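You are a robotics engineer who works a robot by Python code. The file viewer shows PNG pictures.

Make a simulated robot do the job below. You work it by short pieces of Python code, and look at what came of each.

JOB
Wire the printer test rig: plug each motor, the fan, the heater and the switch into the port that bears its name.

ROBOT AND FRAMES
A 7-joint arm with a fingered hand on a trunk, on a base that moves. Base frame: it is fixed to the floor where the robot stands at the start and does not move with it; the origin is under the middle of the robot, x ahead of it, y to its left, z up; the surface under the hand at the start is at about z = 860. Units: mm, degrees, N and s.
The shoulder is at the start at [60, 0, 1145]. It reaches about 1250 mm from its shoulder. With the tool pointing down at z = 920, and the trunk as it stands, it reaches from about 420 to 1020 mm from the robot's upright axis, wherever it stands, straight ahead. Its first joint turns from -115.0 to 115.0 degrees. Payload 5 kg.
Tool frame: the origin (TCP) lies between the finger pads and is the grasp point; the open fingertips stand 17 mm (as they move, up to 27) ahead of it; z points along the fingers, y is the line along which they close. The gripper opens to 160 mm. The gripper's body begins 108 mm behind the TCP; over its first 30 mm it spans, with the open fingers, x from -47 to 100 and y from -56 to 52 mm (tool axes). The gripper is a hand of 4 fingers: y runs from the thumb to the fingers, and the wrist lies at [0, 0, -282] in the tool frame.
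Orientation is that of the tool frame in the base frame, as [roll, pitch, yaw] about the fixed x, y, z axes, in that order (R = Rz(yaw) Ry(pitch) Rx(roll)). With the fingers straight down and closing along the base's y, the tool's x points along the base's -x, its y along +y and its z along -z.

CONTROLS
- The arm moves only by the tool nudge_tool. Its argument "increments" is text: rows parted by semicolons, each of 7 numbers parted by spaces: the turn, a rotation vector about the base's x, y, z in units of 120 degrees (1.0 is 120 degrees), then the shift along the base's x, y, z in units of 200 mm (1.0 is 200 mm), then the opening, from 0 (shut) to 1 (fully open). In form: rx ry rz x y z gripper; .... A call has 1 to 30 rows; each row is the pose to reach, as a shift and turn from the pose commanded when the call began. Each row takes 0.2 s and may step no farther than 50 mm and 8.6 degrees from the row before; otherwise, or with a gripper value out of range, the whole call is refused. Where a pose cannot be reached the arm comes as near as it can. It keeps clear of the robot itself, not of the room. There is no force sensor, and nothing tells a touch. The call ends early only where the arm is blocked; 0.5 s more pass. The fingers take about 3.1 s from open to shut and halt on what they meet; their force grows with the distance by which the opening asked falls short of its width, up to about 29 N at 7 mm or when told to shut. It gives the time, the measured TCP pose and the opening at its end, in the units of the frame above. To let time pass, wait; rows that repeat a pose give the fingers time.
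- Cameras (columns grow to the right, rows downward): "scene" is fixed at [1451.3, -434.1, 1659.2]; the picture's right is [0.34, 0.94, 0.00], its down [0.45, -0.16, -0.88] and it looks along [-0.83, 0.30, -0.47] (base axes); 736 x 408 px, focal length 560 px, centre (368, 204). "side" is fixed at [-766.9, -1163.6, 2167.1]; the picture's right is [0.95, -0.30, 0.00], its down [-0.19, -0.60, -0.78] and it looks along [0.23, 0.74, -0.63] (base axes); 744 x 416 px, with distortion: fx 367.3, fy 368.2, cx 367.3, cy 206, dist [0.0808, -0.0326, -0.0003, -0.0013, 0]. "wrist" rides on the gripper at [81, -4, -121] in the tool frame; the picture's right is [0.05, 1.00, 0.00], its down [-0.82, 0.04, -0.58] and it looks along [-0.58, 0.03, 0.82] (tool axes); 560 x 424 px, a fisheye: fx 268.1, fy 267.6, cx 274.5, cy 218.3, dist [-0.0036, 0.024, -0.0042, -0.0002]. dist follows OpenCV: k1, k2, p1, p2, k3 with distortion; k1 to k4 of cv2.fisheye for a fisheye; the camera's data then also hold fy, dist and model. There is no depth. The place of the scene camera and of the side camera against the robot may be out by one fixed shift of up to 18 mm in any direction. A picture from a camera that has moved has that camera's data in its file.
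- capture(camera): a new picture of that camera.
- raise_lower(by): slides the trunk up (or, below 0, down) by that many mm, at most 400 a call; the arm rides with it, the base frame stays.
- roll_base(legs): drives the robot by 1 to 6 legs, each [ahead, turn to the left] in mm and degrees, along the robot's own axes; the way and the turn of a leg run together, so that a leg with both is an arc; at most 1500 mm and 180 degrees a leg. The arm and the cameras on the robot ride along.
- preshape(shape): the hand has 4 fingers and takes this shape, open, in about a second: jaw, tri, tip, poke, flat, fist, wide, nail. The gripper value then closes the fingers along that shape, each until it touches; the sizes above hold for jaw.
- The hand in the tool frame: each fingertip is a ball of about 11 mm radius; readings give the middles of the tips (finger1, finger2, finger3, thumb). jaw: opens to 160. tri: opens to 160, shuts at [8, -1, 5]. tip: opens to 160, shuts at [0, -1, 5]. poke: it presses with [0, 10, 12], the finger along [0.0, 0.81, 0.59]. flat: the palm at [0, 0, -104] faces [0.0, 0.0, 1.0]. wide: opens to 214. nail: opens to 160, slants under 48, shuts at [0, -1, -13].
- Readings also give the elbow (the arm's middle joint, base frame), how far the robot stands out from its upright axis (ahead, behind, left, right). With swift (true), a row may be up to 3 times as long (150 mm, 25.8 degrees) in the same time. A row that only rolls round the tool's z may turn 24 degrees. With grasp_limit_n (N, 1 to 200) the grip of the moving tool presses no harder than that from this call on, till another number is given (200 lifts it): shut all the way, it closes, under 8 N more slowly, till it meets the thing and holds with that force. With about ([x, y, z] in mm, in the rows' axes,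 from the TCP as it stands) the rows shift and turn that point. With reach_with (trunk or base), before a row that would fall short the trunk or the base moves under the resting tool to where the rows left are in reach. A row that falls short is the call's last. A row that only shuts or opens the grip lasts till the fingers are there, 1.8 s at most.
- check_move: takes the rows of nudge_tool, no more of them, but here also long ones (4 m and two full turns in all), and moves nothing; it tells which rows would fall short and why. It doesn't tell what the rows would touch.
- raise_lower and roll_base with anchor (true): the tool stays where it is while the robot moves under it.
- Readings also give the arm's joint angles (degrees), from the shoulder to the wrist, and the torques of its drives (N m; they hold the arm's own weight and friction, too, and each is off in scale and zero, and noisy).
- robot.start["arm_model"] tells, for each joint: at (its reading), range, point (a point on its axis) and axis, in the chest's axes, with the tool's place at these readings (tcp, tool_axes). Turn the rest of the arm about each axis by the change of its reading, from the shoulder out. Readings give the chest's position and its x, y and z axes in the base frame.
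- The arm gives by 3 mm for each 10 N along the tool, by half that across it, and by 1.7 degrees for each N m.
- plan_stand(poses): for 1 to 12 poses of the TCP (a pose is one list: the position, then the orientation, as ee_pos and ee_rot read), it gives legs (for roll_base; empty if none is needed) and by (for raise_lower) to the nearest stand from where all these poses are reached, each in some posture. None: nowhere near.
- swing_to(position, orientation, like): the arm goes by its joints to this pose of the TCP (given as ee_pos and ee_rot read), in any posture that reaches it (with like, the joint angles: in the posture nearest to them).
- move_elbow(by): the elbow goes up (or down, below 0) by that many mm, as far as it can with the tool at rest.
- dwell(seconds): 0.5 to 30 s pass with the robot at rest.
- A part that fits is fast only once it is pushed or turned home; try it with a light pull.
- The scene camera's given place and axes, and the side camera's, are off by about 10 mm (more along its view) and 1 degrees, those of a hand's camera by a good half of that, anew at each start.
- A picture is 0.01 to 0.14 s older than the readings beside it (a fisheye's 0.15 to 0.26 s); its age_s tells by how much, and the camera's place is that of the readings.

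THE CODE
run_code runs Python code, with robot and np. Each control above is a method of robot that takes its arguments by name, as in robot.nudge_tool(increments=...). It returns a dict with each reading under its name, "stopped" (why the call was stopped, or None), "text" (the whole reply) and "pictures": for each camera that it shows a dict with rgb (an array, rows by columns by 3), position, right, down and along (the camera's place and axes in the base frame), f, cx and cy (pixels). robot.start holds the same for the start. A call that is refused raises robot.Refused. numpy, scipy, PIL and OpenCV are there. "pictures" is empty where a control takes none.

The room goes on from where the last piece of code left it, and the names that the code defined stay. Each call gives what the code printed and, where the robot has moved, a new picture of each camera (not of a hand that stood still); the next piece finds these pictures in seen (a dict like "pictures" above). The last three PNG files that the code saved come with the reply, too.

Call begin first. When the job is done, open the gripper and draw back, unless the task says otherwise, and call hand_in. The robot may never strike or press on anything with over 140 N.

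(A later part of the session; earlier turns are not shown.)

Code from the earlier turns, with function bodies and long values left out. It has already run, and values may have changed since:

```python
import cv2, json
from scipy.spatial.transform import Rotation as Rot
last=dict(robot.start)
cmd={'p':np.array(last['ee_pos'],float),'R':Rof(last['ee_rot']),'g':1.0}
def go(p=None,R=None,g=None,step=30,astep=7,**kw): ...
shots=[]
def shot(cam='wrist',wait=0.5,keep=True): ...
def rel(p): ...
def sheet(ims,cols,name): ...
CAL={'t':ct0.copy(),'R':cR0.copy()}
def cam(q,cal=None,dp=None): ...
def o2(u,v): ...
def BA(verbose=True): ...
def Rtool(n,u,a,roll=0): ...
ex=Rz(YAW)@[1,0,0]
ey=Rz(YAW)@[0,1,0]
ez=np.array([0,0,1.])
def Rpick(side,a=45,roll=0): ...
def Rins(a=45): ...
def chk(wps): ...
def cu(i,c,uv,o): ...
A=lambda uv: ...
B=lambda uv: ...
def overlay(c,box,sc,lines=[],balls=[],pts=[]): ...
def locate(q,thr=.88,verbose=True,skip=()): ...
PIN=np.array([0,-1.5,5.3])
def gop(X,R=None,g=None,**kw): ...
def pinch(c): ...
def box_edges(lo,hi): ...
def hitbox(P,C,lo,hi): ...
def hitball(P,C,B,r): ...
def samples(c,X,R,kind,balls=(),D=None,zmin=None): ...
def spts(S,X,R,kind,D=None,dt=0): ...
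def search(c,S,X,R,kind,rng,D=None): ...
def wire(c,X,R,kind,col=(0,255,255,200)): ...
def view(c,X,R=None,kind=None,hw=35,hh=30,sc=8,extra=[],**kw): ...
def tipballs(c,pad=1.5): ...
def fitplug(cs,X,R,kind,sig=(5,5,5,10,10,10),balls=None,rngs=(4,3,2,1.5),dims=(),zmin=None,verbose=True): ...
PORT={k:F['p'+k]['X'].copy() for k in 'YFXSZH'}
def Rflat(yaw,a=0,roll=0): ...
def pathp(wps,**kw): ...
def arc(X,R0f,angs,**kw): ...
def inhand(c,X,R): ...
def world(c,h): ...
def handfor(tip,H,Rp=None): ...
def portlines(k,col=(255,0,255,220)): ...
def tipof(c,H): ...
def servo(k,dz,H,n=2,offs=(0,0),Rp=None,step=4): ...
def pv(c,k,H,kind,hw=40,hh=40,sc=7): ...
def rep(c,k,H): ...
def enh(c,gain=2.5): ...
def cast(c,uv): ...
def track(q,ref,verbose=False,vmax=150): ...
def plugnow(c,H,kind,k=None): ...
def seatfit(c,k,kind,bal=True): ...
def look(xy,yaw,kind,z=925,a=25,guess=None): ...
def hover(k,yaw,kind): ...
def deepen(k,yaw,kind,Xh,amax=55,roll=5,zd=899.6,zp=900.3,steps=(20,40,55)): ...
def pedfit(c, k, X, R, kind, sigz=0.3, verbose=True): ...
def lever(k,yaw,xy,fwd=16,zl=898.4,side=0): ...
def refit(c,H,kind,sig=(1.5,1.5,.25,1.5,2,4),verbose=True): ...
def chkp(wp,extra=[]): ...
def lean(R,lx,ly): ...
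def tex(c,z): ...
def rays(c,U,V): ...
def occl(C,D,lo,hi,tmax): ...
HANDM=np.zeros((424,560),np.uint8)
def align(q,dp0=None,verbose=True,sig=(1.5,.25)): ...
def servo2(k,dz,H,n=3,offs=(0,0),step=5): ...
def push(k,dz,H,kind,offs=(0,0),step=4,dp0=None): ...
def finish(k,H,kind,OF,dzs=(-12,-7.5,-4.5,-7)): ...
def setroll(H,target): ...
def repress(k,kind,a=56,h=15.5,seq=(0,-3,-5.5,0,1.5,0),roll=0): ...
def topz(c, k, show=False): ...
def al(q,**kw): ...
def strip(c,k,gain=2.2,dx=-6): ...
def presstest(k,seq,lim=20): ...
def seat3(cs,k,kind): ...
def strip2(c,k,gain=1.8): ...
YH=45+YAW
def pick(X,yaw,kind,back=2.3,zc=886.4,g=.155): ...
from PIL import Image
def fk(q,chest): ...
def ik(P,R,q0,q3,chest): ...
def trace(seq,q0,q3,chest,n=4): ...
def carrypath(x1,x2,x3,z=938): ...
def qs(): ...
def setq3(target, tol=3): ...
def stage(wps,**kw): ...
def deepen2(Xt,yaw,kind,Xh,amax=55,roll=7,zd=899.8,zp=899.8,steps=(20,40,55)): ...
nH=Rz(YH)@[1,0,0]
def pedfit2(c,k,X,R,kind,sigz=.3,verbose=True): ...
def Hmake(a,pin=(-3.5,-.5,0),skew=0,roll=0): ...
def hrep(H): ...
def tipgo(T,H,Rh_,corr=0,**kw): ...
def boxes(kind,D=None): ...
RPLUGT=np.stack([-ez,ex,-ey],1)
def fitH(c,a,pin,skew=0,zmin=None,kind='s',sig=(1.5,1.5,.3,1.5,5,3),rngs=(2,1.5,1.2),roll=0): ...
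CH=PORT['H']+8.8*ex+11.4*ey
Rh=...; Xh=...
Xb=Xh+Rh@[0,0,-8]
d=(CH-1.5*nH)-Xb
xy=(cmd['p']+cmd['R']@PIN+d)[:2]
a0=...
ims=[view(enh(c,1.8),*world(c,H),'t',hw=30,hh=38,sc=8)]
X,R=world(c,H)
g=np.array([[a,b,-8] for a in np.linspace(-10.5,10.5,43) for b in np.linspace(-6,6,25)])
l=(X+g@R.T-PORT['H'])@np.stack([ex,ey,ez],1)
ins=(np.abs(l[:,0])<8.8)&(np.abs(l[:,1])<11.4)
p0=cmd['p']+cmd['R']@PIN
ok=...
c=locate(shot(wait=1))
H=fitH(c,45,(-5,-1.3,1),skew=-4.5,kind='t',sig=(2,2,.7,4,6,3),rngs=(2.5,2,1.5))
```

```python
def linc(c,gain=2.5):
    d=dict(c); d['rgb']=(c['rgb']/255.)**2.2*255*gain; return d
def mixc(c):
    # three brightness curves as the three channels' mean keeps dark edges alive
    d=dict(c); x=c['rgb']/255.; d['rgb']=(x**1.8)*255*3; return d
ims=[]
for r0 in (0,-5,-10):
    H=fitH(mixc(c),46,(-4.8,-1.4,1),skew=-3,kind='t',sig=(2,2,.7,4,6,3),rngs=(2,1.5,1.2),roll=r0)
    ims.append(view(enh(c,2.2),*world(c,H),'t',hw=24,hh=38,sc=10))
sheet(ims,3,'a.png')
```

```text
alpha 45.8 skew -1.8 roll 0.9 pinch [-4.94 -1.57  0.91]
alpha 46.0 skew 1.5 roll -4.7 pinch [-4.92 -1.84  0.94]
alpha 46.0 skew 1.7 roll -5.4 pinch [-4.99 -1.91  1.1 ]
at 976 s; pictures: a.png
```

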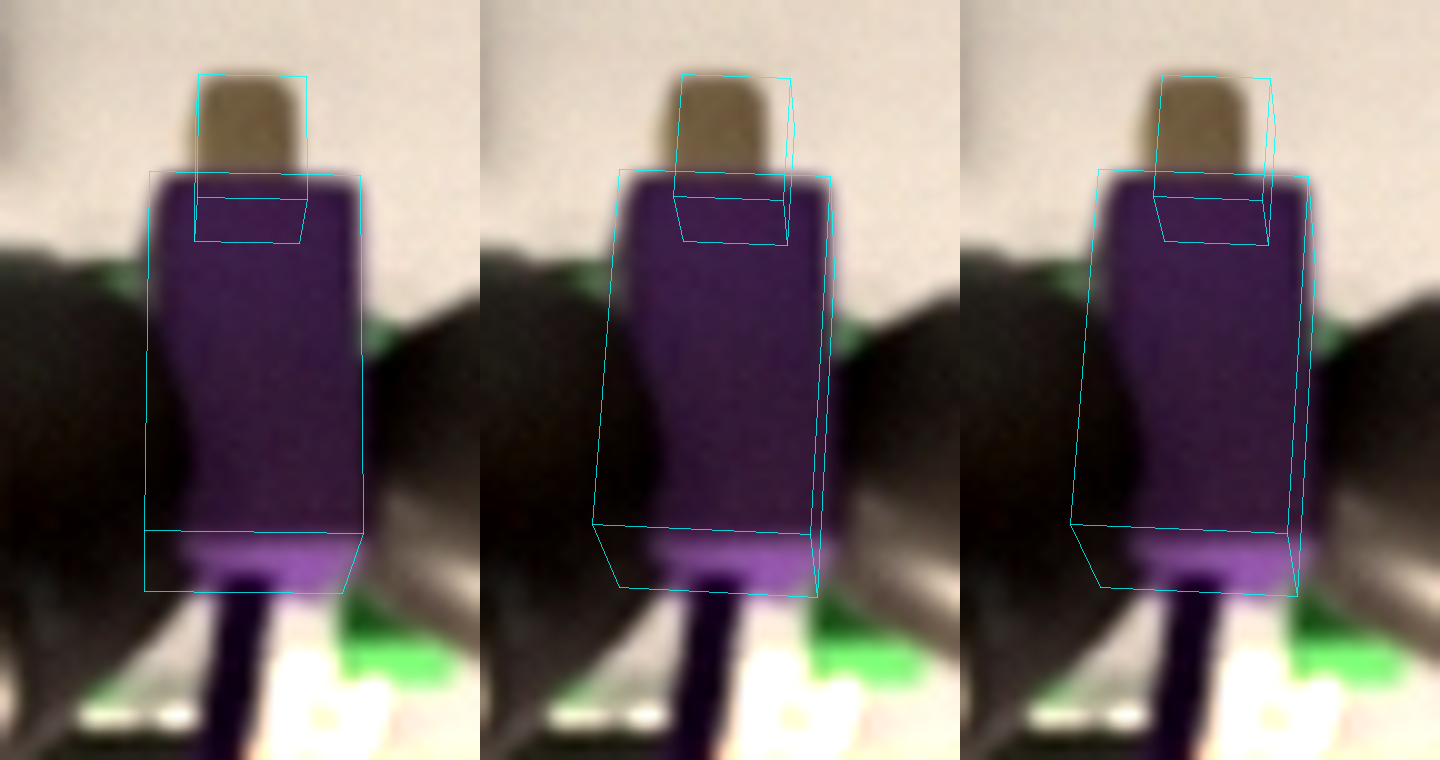

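```python
ims=[];Hs=[]
for r0 in (3,6,9):
    H=fitH(mixc(c),46,(-4.8,-1.4,1),skew=3,kind='t',sig=(2,2,.7,3,6,3),rngs=(1.5,1.2,1.0),roll=r0); Hs.append(H)
    ims.append(view(enh(c,2.2),*world(c,H),'t',hw=24,hh=38,sc=10))
sheet(ims,3,'a.png'); hrep(Hmake(46,(0,0,0),3,5))
```

```text
alpha 45.8 skew -2.3 roll 1.8 pinch [-4.97 -1.53  0.96]
alpha 46.4 skew -2.3 roll 2.5 pinch [-4.89 -1.58  0.82]
alpha 51.2 skew -3.7 roll 5.6 pinch [-4.76 -1.47  0.68]
alpha 46.0 skew -3.0 roll 5.0 pinch [0. 0. 0.]
at 976 s; pictures: a.png
```

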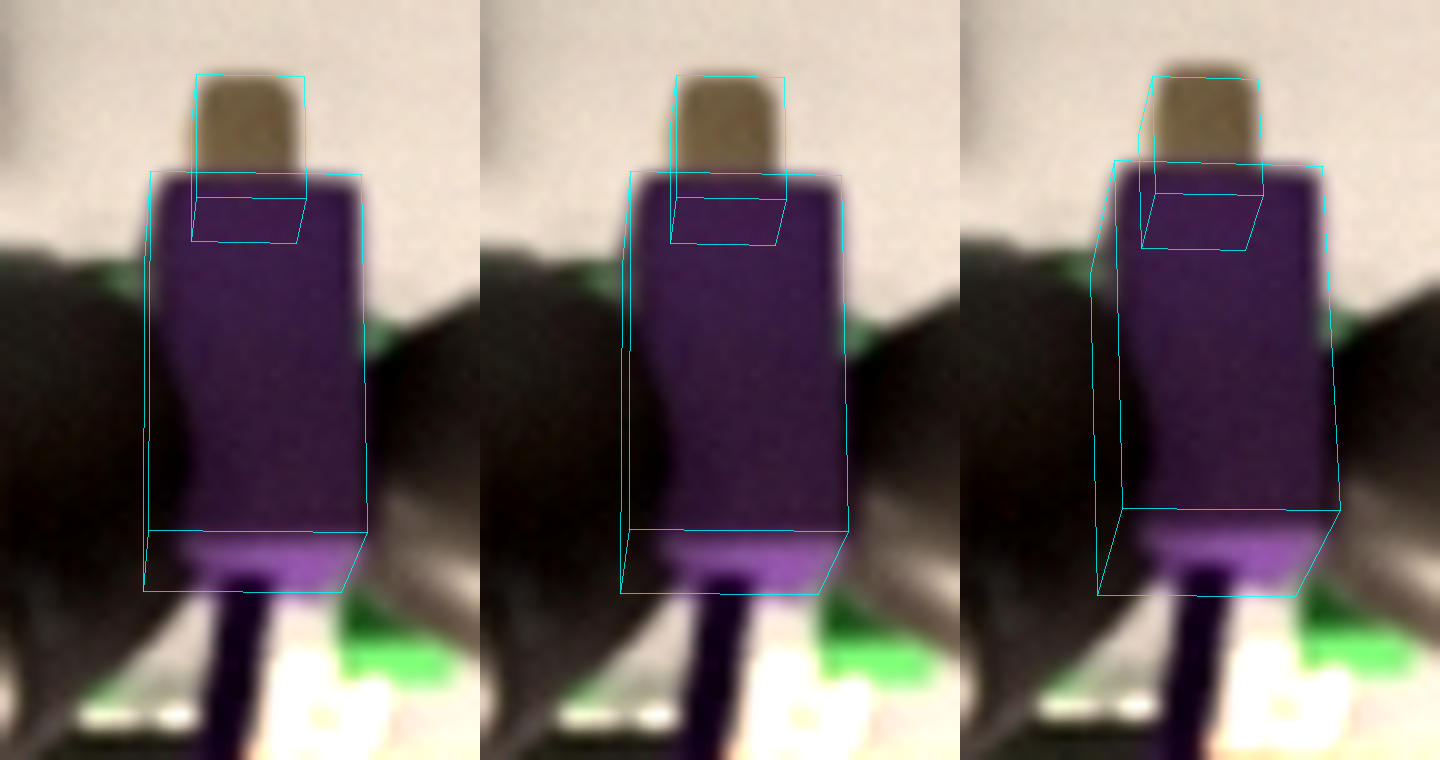

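```python
go(g=.02,grasp_limit_n=9); c1=locate(shot(wait=1),verbose=False); c=locate(shot(wait=3),verbose=False); print(c1['gap'],c['gap'],c['tips'],last['t'])
ims=[]
for cc in (c1,c):
    H=fitH(mixc(cc),46,(-4.9,-1.55,.9),skew=2.4,kind='t',sig=(2,2,.5,3,4,3),rngs=(2,1.5,1.2,1.0),roll=3); ims.append(view(enh(cc,2.2),*world(cc,H),'t',hw=24,hh=38,sc=10))
sheet(ims,2,'a.png')
RPLUG=RPLUGT
P,R=handfor(PORT['S']+[0,0,-7.8],H); print(P+np.array(c['tips'])@R.T, P+R@[100,0,-121], Rot.from_matrix(R).as_euler('xyz',degrees=True))
```

```text
7.2 7.2 [[29.5, 96.4, 3.9], [-0.5, 10.3, 4.8], [-30.2, 94.7, 4.1], [-0.4, -16.1, 3.5]] 980.5
alpha 45.6 skew -1.0 roll 3.3 pinch [-4.95 -1.85  0.96]
alpha 45.6 skew -1.0 roll 3.2 pinch [-4.94 -1.85  0.96]
[[ 455.27 -155.38  890.38]
 [ 541.   -130.71  909.23]
 [ 456.4  -112.54  931.98]
 [ 567.43 -130.89  909.63]] [ 556.49 -290.14  928.58] [178.6   44.4  -89.24]
at 981 s; pictures: scene, wrist, side, a.png
```

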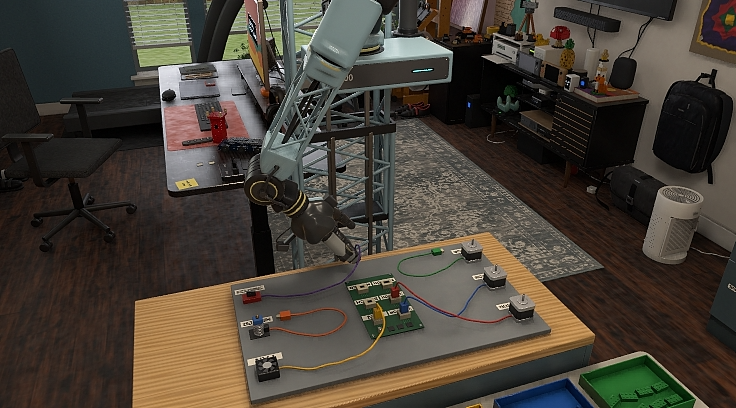

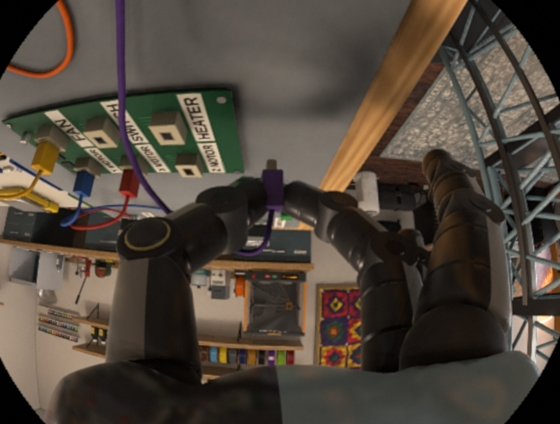

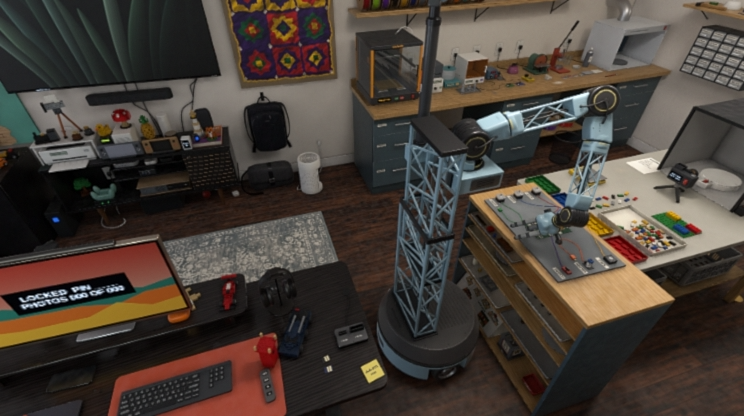

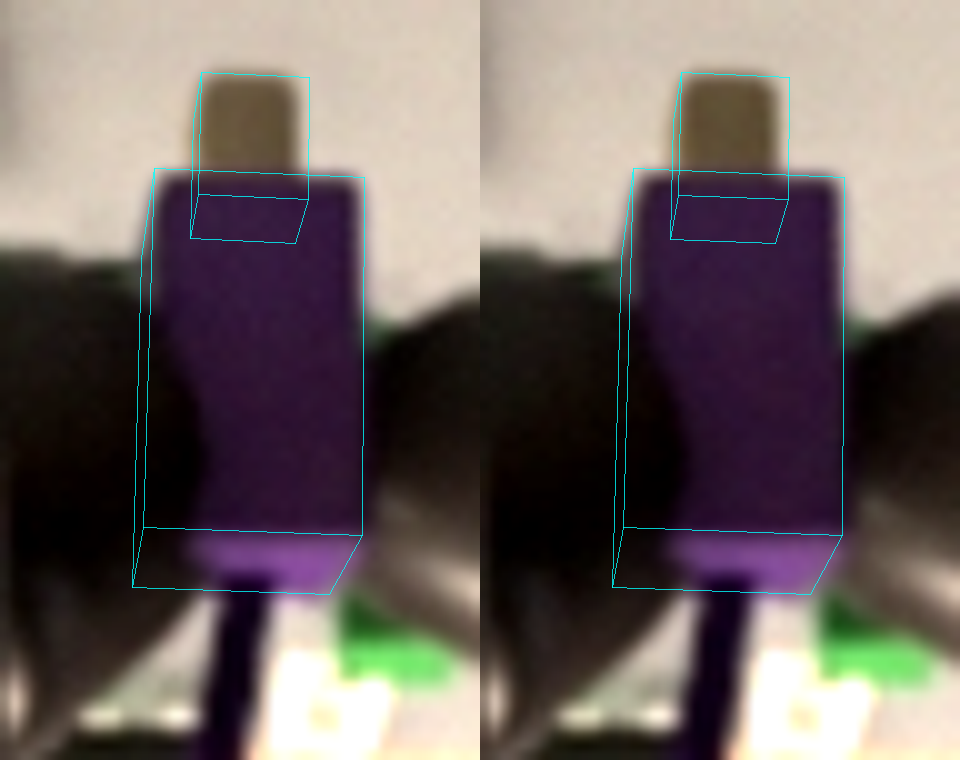

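```python
P,R=handfor(PORT['S']+[0,0,18],H)
if chkp([],[(np.array([480,P[1],P[2]+8]),R),(P,R),(P-[0,0,28],R)]):
    go([480,P[1],P[2]+8],R,step=10,astep=3); go(P,R,step=8,astep=3); c=align(shot(wait=1),sig=(3,.3)); print(qs(),c['gap'])
    H2=refit(mixc(c),H,'t'); pv(enh(c,1.8),'S',H,'t',hw=70,hh=60,sc=7).save('a.png')
```

```text
every row is in reach
align [-0.11  0.01 -0.65 -0.    0.   -0.  ] [('Y', 588, 0.7), ('F', 1270, 0.33), ('X', 261, 0.46), ('S', 1137, 0.45), ('Z', 264, 0.49), ('H', 638, 0.28)] meas [ 0.54 -0.19 -1.03]
[   8.6   72.3  -30.3  103.6 -107.4  -73.6  -92.5] 7.2
fit [ 553.7  -129.41  928.56] d [-0.04 -0.85 -0.   -1.52  0.32  0.44] sd [0.23 0.27 0.25 1.13 1.65 1.49] med 0.25599582573799917 56
alpha 45.889176780597666 skew -1.4524390118638286 roll 1.6627241034774793 pinch in plug [-4.92 -0.99  0.91]
at 987 s; pictures: scene, wrist, side, a.png
```

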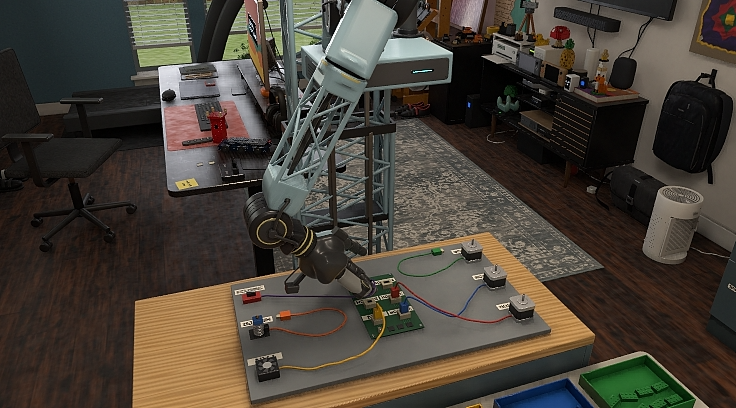

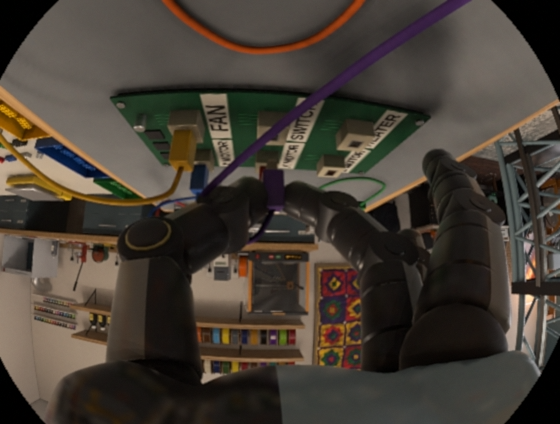

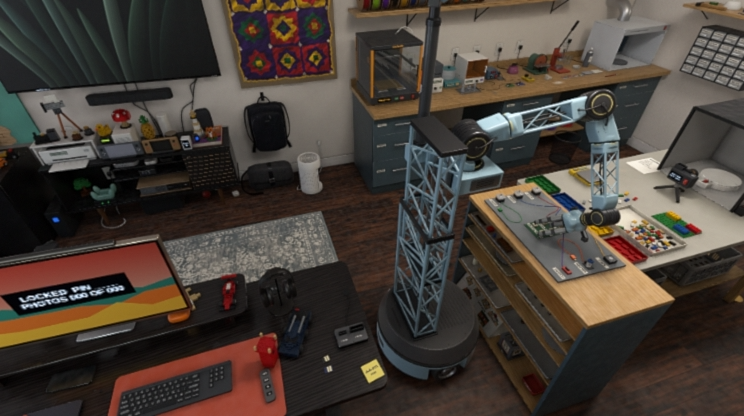

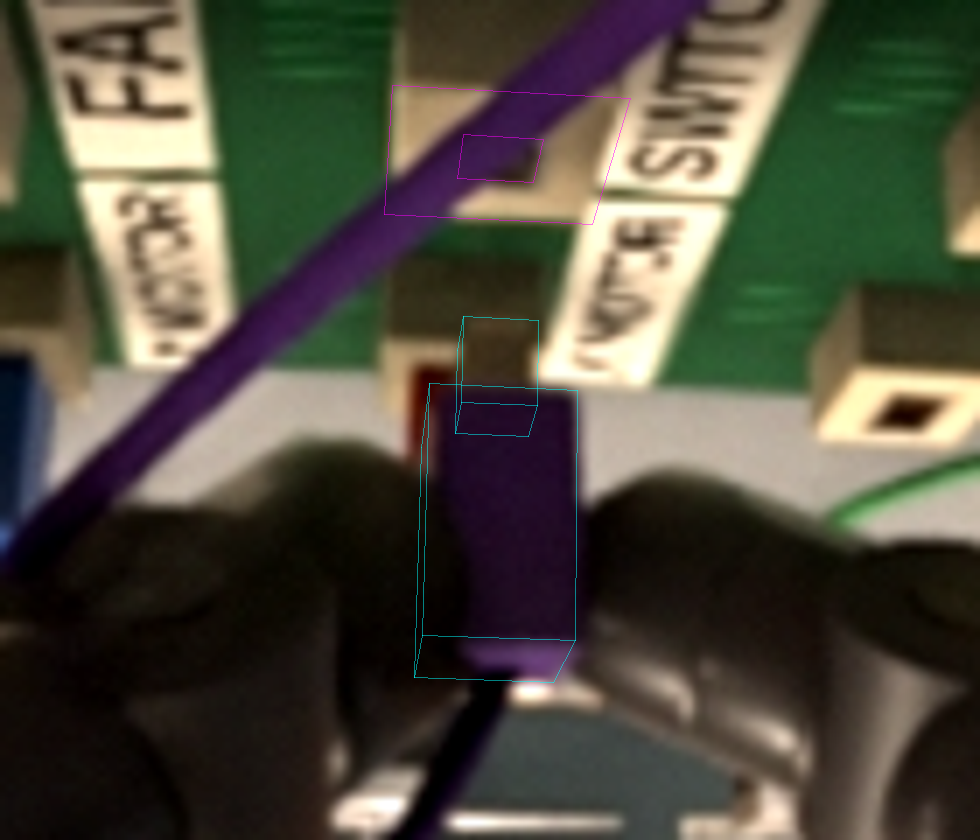

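```python
q=robot.capture(camera='scene')['pictures']['scene']; Image.fromarray(q['rgb']).crop((230,255,420,340)).resize((1520,680),Image.BICUBIC).save('b.png')
Image.fromarray(enh(c,1.8)['rgb']).crop((120,0,500,300)).resize((1330,1050),Image.BICUBIC).save('a.png'); print(c['tips'],last['joint torques'])
```

```text
[[29.9, 94.8, 3.9], [-0.5, 10.7, 5.9], [-30.2, 94.7, 4.1], [-0.4, -16.1, 3.5]] [-1.95, -42.05, -5.48, -1.82, 0.13, -2.19, 0.44]
at 991 s; pictures: b.png, a.png
```

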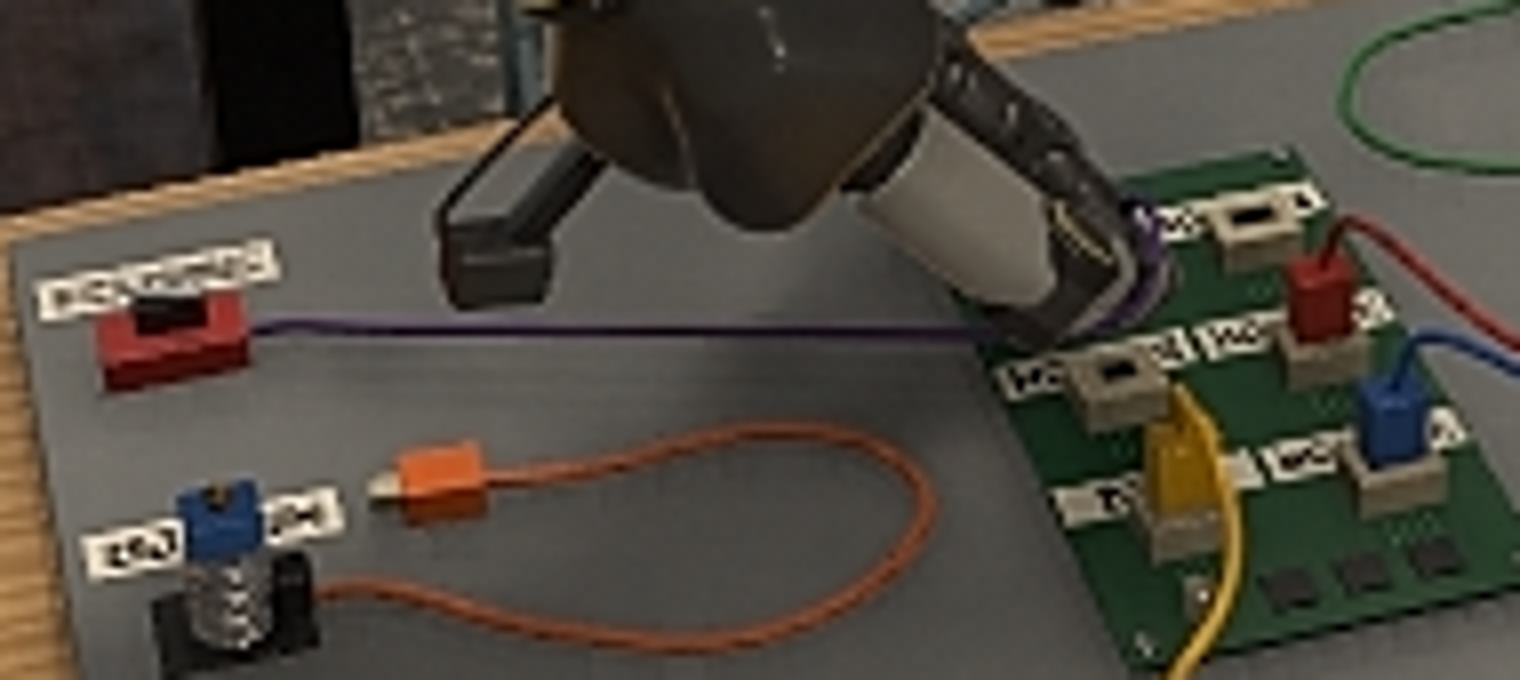

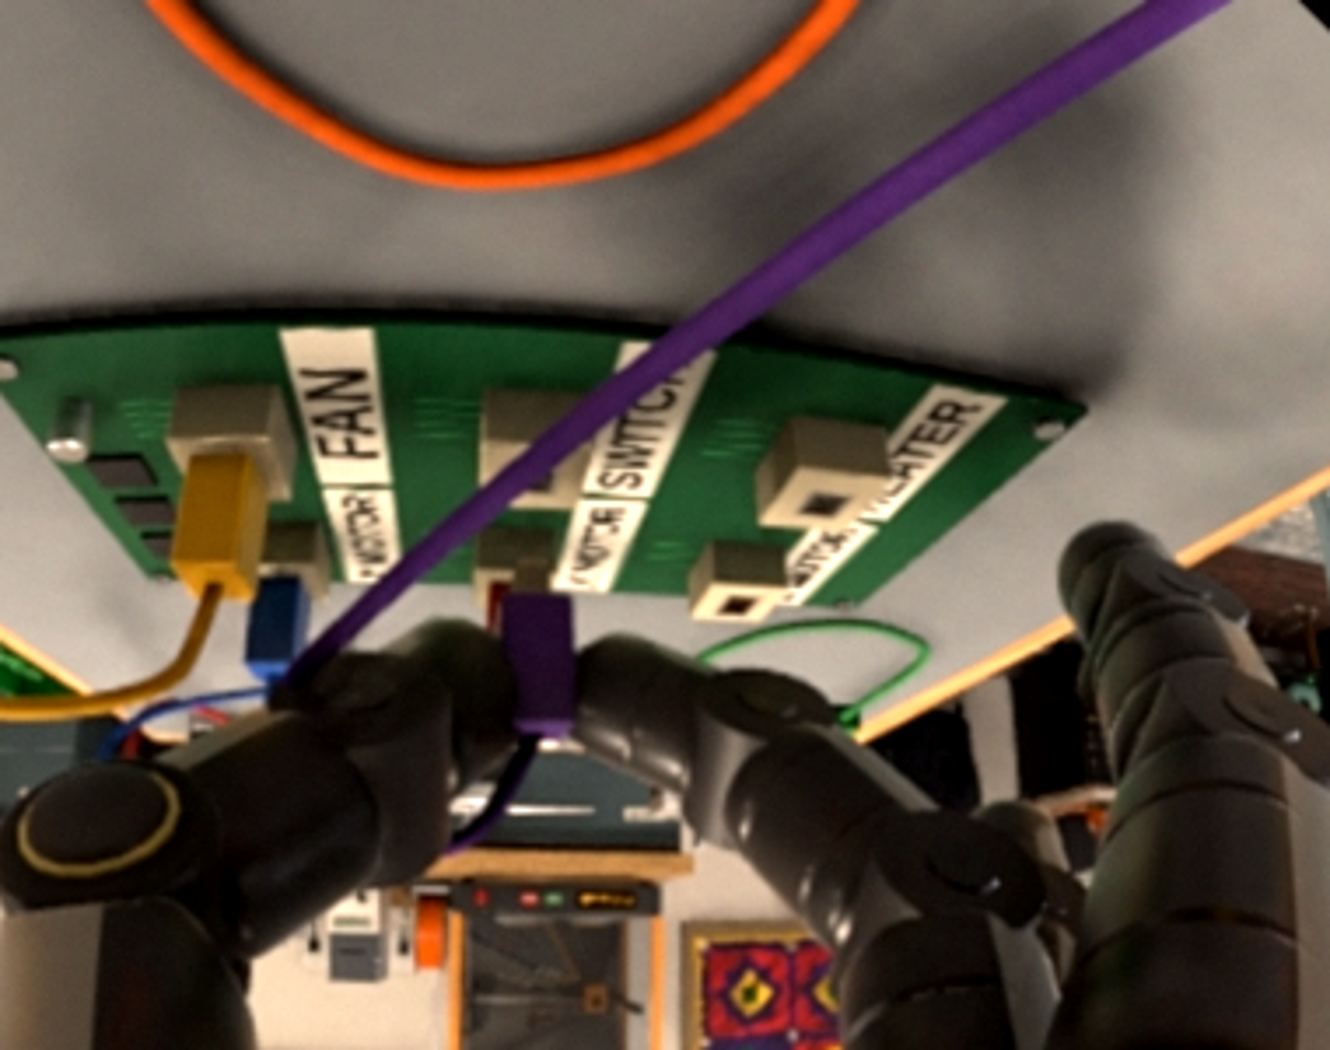

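```python
HANDM0=HANDM.copy(); _align=align
def align(q,dp0=None,verbose=True,sig=(1.5,.25)):
    global HANDM
    x=q['rgb'].astype(float); m=((x[...,2]>x[...,1]*1.25+4)&(x[...,0]>x[...,1]*1.1))|((x[...,0]>x[...,1]*1.6+10)&(x[...,0]>x[...,2]*2))
    m=cv2.morphologyEx(m.astype(np.uint8),cv2.MORPH_OPEN,np.ones((2,2),np.uint8)); m=cv2.dilate(m,np.ones((7,7),np.uint8))
    HANDM=np.maximum(HANDM0,m.astype(HANDM0.dtype))
    try: return _align(q,dp0,verbose,sig)
    finally: HANDM=HANDM0
c=align(shots[-1],sig=(3,.3)); servo.corr=-c['dp'][:3]; OF=(0,0)
c=servo2('S',9,H,n=1,offs=OF,step=3); H2=refit(mixc(c),H,'t')
c=servo2('S',3.5,H2,n=1,offs=OF,step=2); c=align(shots[-1],c['dp']); H3=refit(mixc(c),H2,'t'); print(last['joint torques'],last['t'])
pv(enh(c,2),'S',H3,'t',hw=45,hh=45,sc=10).save('a.png')
q=robot.capture(camera='scene')['pictures']['scene']; Image.fromarray(q['rgb']).crop((230,255,420,340)).resize((1140,510),Image.BICUBIC).save('b.png')
```

```text
align [-0.16  0.   -0.63 -0.   -0.03 -0.  ] [('Y', 513, 0.48), ('F', 1269, 0.33), ('X', 261, 0.45), ('S', 585, 0.36), ('Z', 263, 0.5), ('H', 638, 0.28)] meas [ 0.54 -0.19 -1.03]
tip rel [-0.39  0.3   9.21] dp [-0.54  0.31 -0.42 -0.   -0.    0.1 ] corr [ 0.16 -0.    0.63] [-42.05, -7.23, -1.81]
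fit [ 553.52 -129.12  920.43] d [-0.04 -0.75  0.   -1.38  0.18  0.05] sd [0.23 0.27 0.25 1.1  1.76 1.44] med 0.12103161261606776 56
alpha 45.7670048321809 skew -1.0577145585966223 roll 1.8052393535190427 pinch in plug [-4.91 -1.12  0.92]
tip rel [-0.46  0.45  3.89] dp [-0.61  0.43 -0.25  0.05 -0.03  0.17] corr [ 0.16 -0.    0.63] [-41.99, -6.53, -0.79]
align [-0.76  0.56 -0.26  0.03 -0.06  0.19] [('F', 1133, 0.39), ('S', 1092, 0.47), ('Z', 188, 0.41), ('H', 602, 0.37)] meas [-0.27  0.54 -1.34]
fit [ 553.8  -128.86  915.15] d [-0.1  -0.25 -0.01 -0.98  0.67  1.29] sd [0.19 0.24 0.25 1.02 1.51 1.17] med 0.16499096425933524 56
alpha 46.408673172031826 skew -2.3622491873124782 roll 0.8058939519745364 pinch in plug [-4.83 -0.77  0.86]
[-0.33, -41.99, -6.53, -0.79, -0.28, -1.67, 0.48] 1000.7
at 1001 s; pictures: scene, wrist, side, a.png, b.png
```

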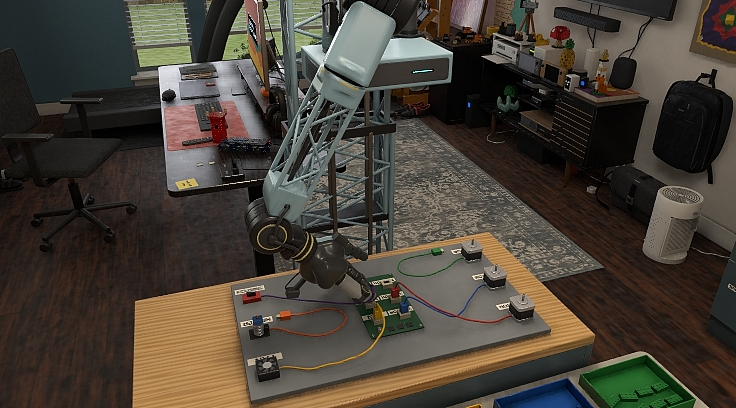

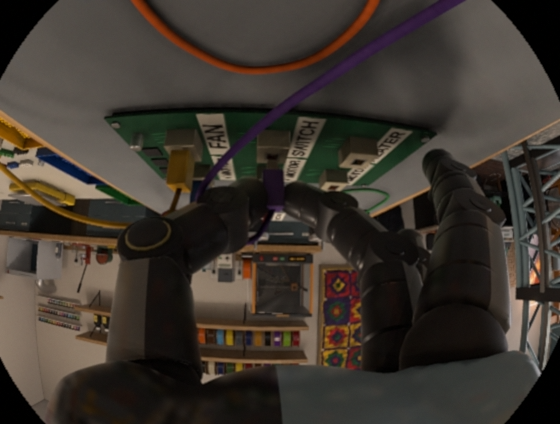

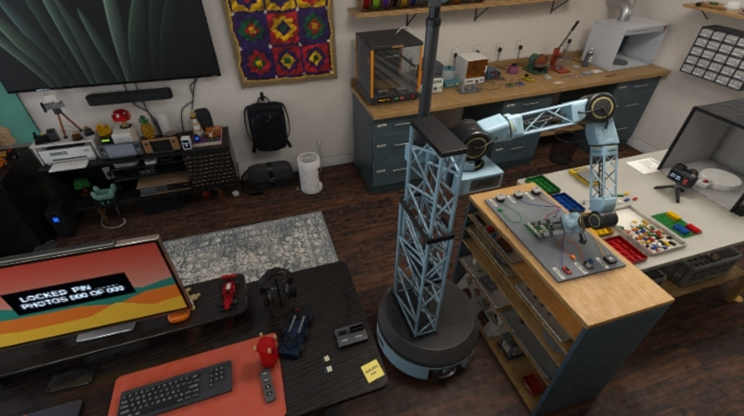

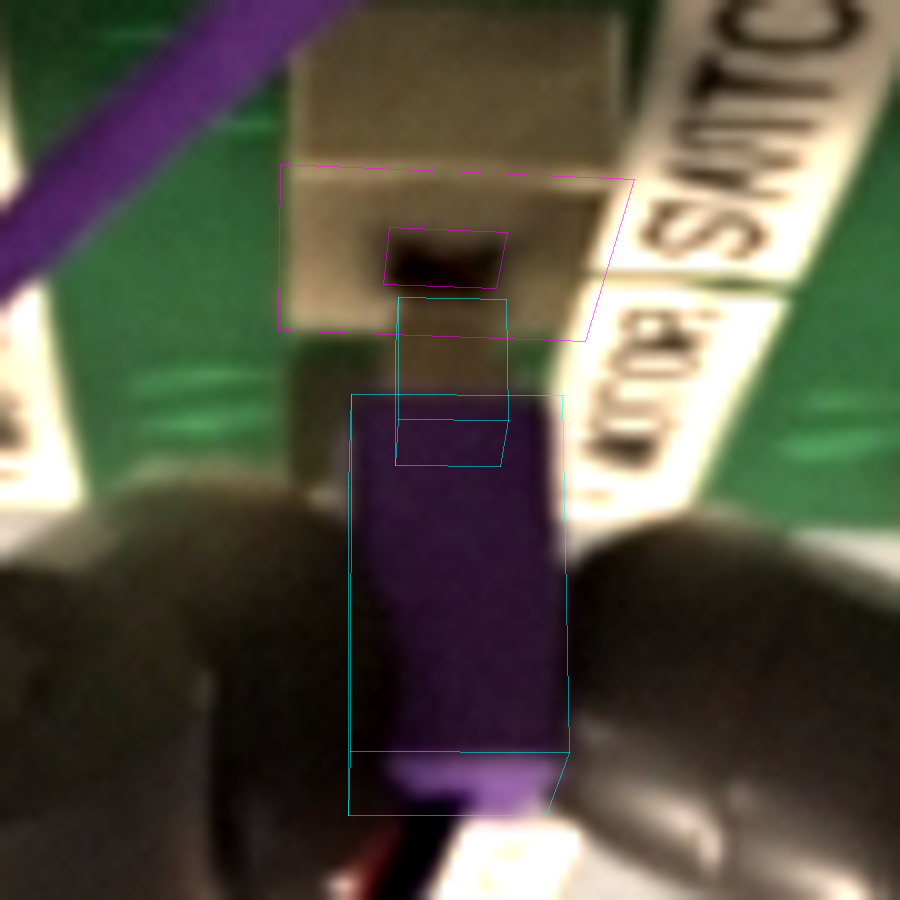

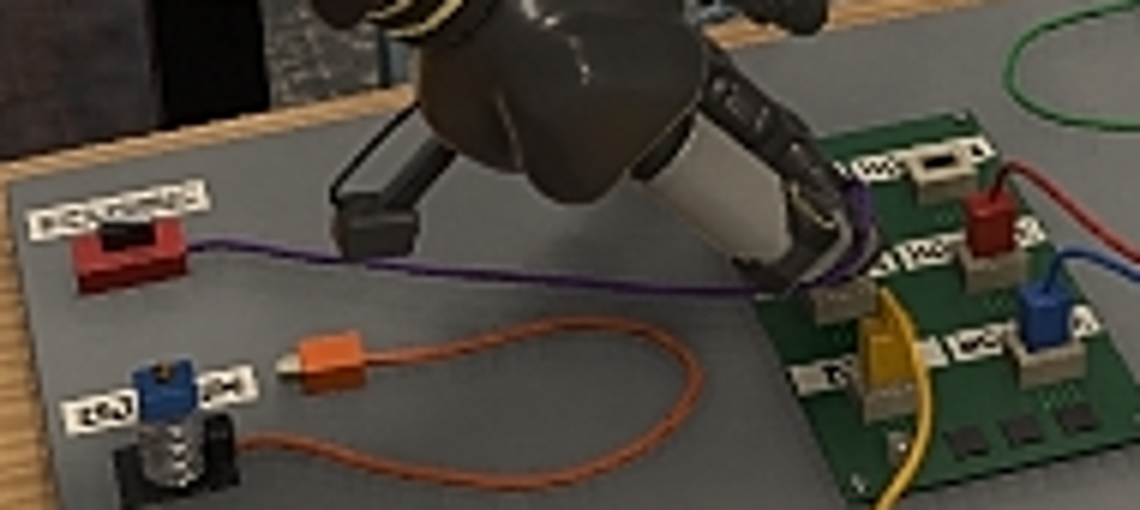

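```python
H=setroll(H3,1.8); v=H[0]-CAL['t']; v/=np.linalg.norm(v); H=(H[0]-.15*v,H[1]); hrep(H)
servo.corr=-c['dp'][:3]; OF=(0,0)
c=servo2('S',2,H,n=2,offs=OF,step=1.5); ims=[pv(enh(c,2.2),'S',H,'t',hw=26,hh=30,sc=8)]
for dz in (0,-2):
    c,im=push('S',dz,H,'t',OF,step=1); ims.append(pv(enh(c,2.2),'S',H,'t',hw=26,hh=30,sc=8))
sheet(ims,3,'a.png')
```

```text
alpha 46.4 skew -2.4 roll 1.8 pinch [-4.79 -0.84  0.73]
tip rel [0.01 0.13 2.01] dp [-0.76  0.68 -0.26  0.01 -0.02  0.02] corr [ 0.76 -0.56  0.26] [-41.45, -6.95, -1.44]
dz 0.0 rigid tip [0.04 0.57 0.22] defl [0.09 0.49 0.21] gap 7.2 tq [-41.43, -7.55, -1.46] | fit tip [0.42 0.69 0.24] ang [ 1.36  0.61 -0.19]
dz -2.0 rigid tip [ 0.07  0.54 -1.79] defl [0.12 0.48 0.2 ] gap 7.2 tq [-39.98, -6.54, -2.56] | fit tip [-0.55  0.52 -0.74] ang [-0.14 -0.06 -3.83]
at 1008 s; pictures: scene, wrist, side, a.png
```

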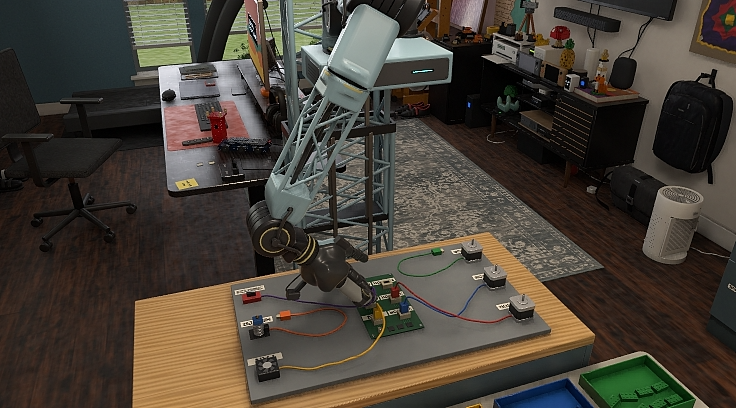

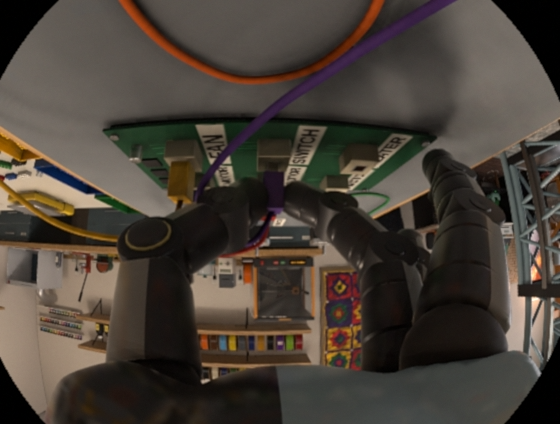

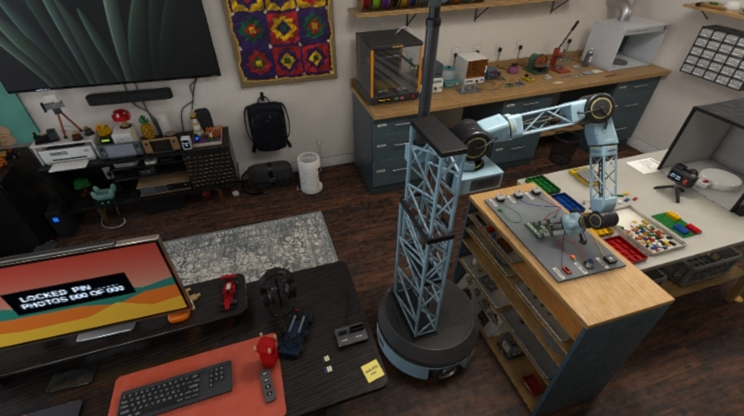

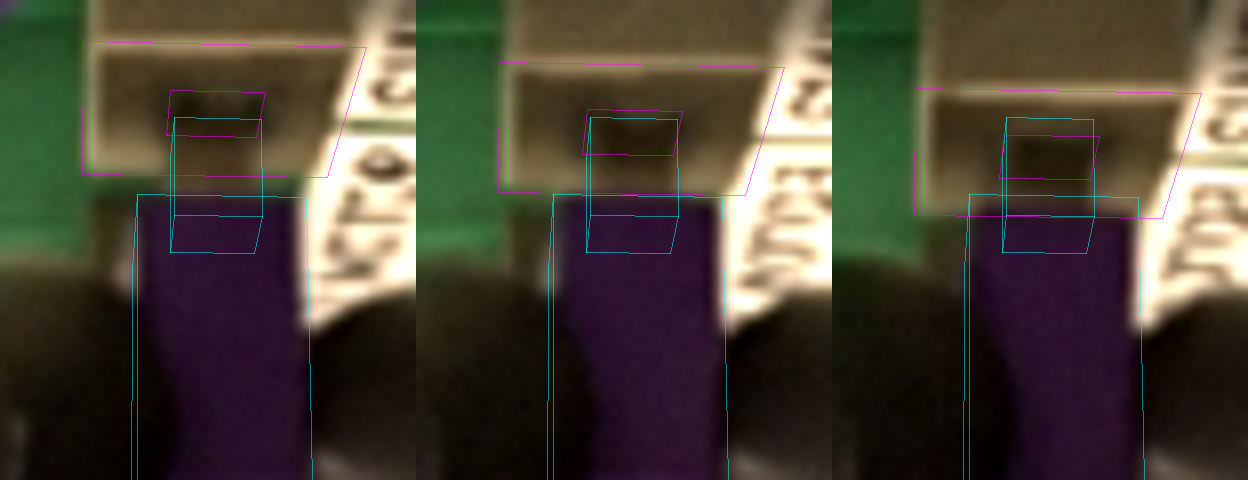

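```python
c,im=push('S',2,H,'t',OF,step=1.5); H2=refit(mixc(c),H,'t')
OF=(0,-1.0); ims=[]
for dz in (1.5,0,-1.8):
    c,im=push('S',dz,H,'t',OF,step=1); ims.append(pv(enh(c,2.4),'S',H,'t',hw=26,hh=42,sc=8))
sheet(ims,3,'a.png')
```

```text
dz 2.0 rigid tip [ 0.22 -0.24  1.49] defl [ 0.22 -0.32 -0.52] gap 7.2 tq [-40.86, -7.9, -1.54] | fit tip [-0.04 -0.31  0.56] ang [-0.81 -0.23 -1.47]
fit [ 554.89 -129.73  911.76] d [ 0.9   0.01 -0.   -0.85  0.06 -1.  ] sd [0.22 0.25 0.25 1.03 1.64 1.18] med 0.13799503865596027 56
alpha 46.49148389448337 skew -1.3623410782037466 roll 0.9460112022202148 pinch in plug [-5.67 -0.97  0.71]
dz 1.5 rigid tip [ 0.18 -0.46  1.29] defl [ 0.21  0.42 -0.23] gap 7.2 tq [-41.02, -7.66, -1.41] | fit tip [-0.07 -0.39  0.5 ] ang [-1.11  0.44 -1.17]
dz 0.0 rigid tip [ 0.22 -0.22 -0.18] defl [ 0.24  0.67 -0.2 ] gap 7.2 tq [-41.31, -7.95, -1.46] | fit tip [0.54 0.17 0.58] ang [0.11 1.44 1.  ]
dz -1.8 rigid tip [ 0.26  0.5  -1.43] defl [0.4  1.49 0.38] gap 7.2 tq [-40.43, -8.05, -1.22] | fit tip [ 0.25  0.06 -0.23] ang [-1.57 -1.61 -0.18]
at 1026 s; pictures: scene, wrist, side, a.png
```

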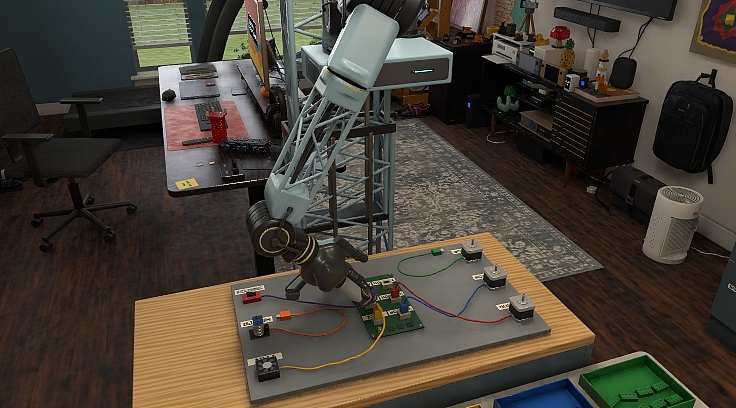

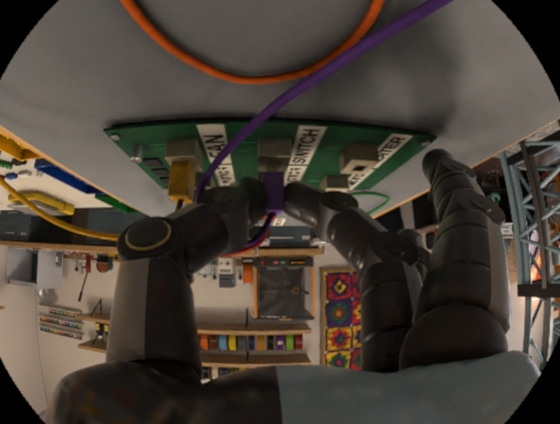

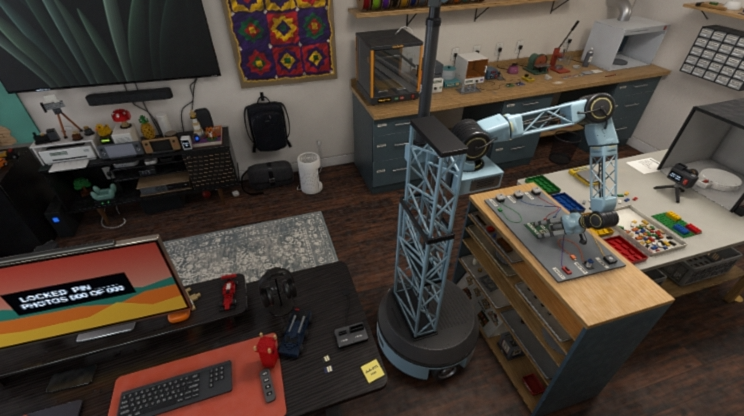

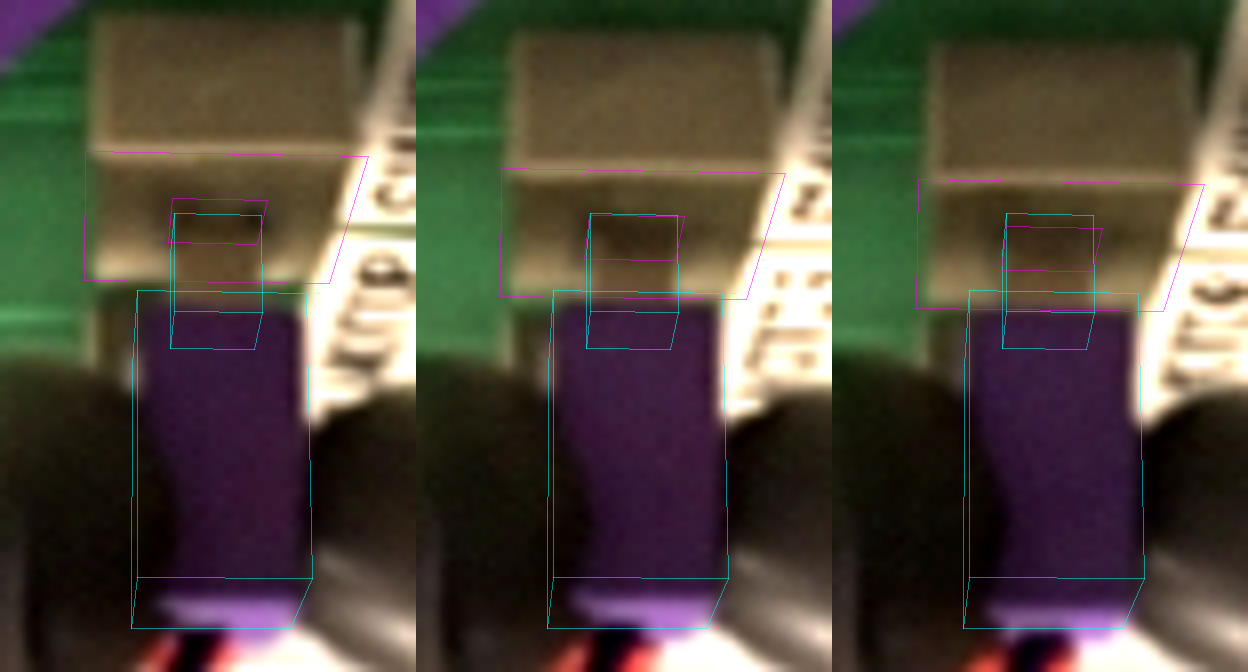

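```python
go(cmd['p']+[0,0,5],step=1.5); s=shot(wait=1); t0=last['t']
def samples(c,X,R,kind,balls=(),D=None,zmin=None):
    C=(c['position']-X)@R; bx=boxes(kind,D); S=[]
    for bi,(lo,hi) in enumerate(bx):
        for ei,(A,B,n1,n2) in enumerate(box_edges(lo,hi)):
            v=C-(A+B)/2; v/=np.linalg.norm(v); f1,f2=n1@v,n2@v
            if f1<=0 and f2<=0: continue
            sil=(f1>0)!=(f2>0)
            if not sil and min(f1,f2)<.1: continue
            if bi==1 and abs(A[0]-lo[0])<1e-6 and abs(B[0]-lo[0])<1e-6: continue
            Ln=np.linalg.norm(B-A); rear=bi==0 and abs(A[0]-lo[0])<1e-6 and abs(B[0]-lo[0])<1e-6 and abs(A[1]-B[1])>1
            for t in np.linspace(1.5/Ln,1-1.5/Ln,max(2,int(Ln/(.7 if rear else 1.2)))):
                P=A+(B-A)*t
                if hitbox(P,C,*bx[1-bi]): continue
                if bi==0 and abs(P[0]-lo[0])<1e-6 and abs(P[1])<2.6 and P[2]<0: continue
                Pw=X+R@P
                if zmin is not None and Pw[2]<zmin: continue
                if any(hitball(Pw,c['position'],b,r-(2.5 if rear else 0)) for b,r in balls): continue
                S.append((bi,ei,t,sil))
    return S
c=align(s,shots[-2]['dp'],sig=(3,.3)); ims=[]
for cc,a in ((cam(shots[-11]),46),(cam(shots[-2]),41),(c,41)):
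    Hn=fitH(cc,a,(-4.3,-.9,.7),skew=2,kind='t',sig=(2,2,.5,2,5,3),rngs=(2.5,2,1.5,1.2),roll=2,zmin=894)
    X,R=world(cc,Hn); S_=samples(cc,X,R,'t',tipballs(cc,.5),zmin=894)
    ims.append(view(enh(cc,2.6),X,R,'t',hw=24,hh=38,sc=10,pts=list(spts(S_,X,R,'t'))))
sheet(ims,3,'a.png'); print(t0,c['gap'],c['tips'])
```

```text
align [-0.5   0.71 -0.86  0.06 -0.    0.02] [('F', 989, 0.41), ('S', 1049, 0.38), ('Z', 178, 0.44), ('H', 584, 0.3)] meas [ 0.28  0.17 -0.72]
alpha 44.9 skew -2.0 roll 2.3 pinch [-4.64 -1.15  0.75]
alpha 38.7 skew -1.4 roll 2.2 pinch [-3.77 -1.31  0.84]
alpha 34.6 skew -1.5 roll 2.0 pinch [-3.54 -1.2   1.27]
1032.7 7.2 [[29.9, 94.8, 3.9], [0.3, 11.4, 5.0], [-30.2, 94.7, 4.1], [-0.4, -16.1, 3.5]]
at 1034 s; pictures: scene, wrist, side, a.png
```

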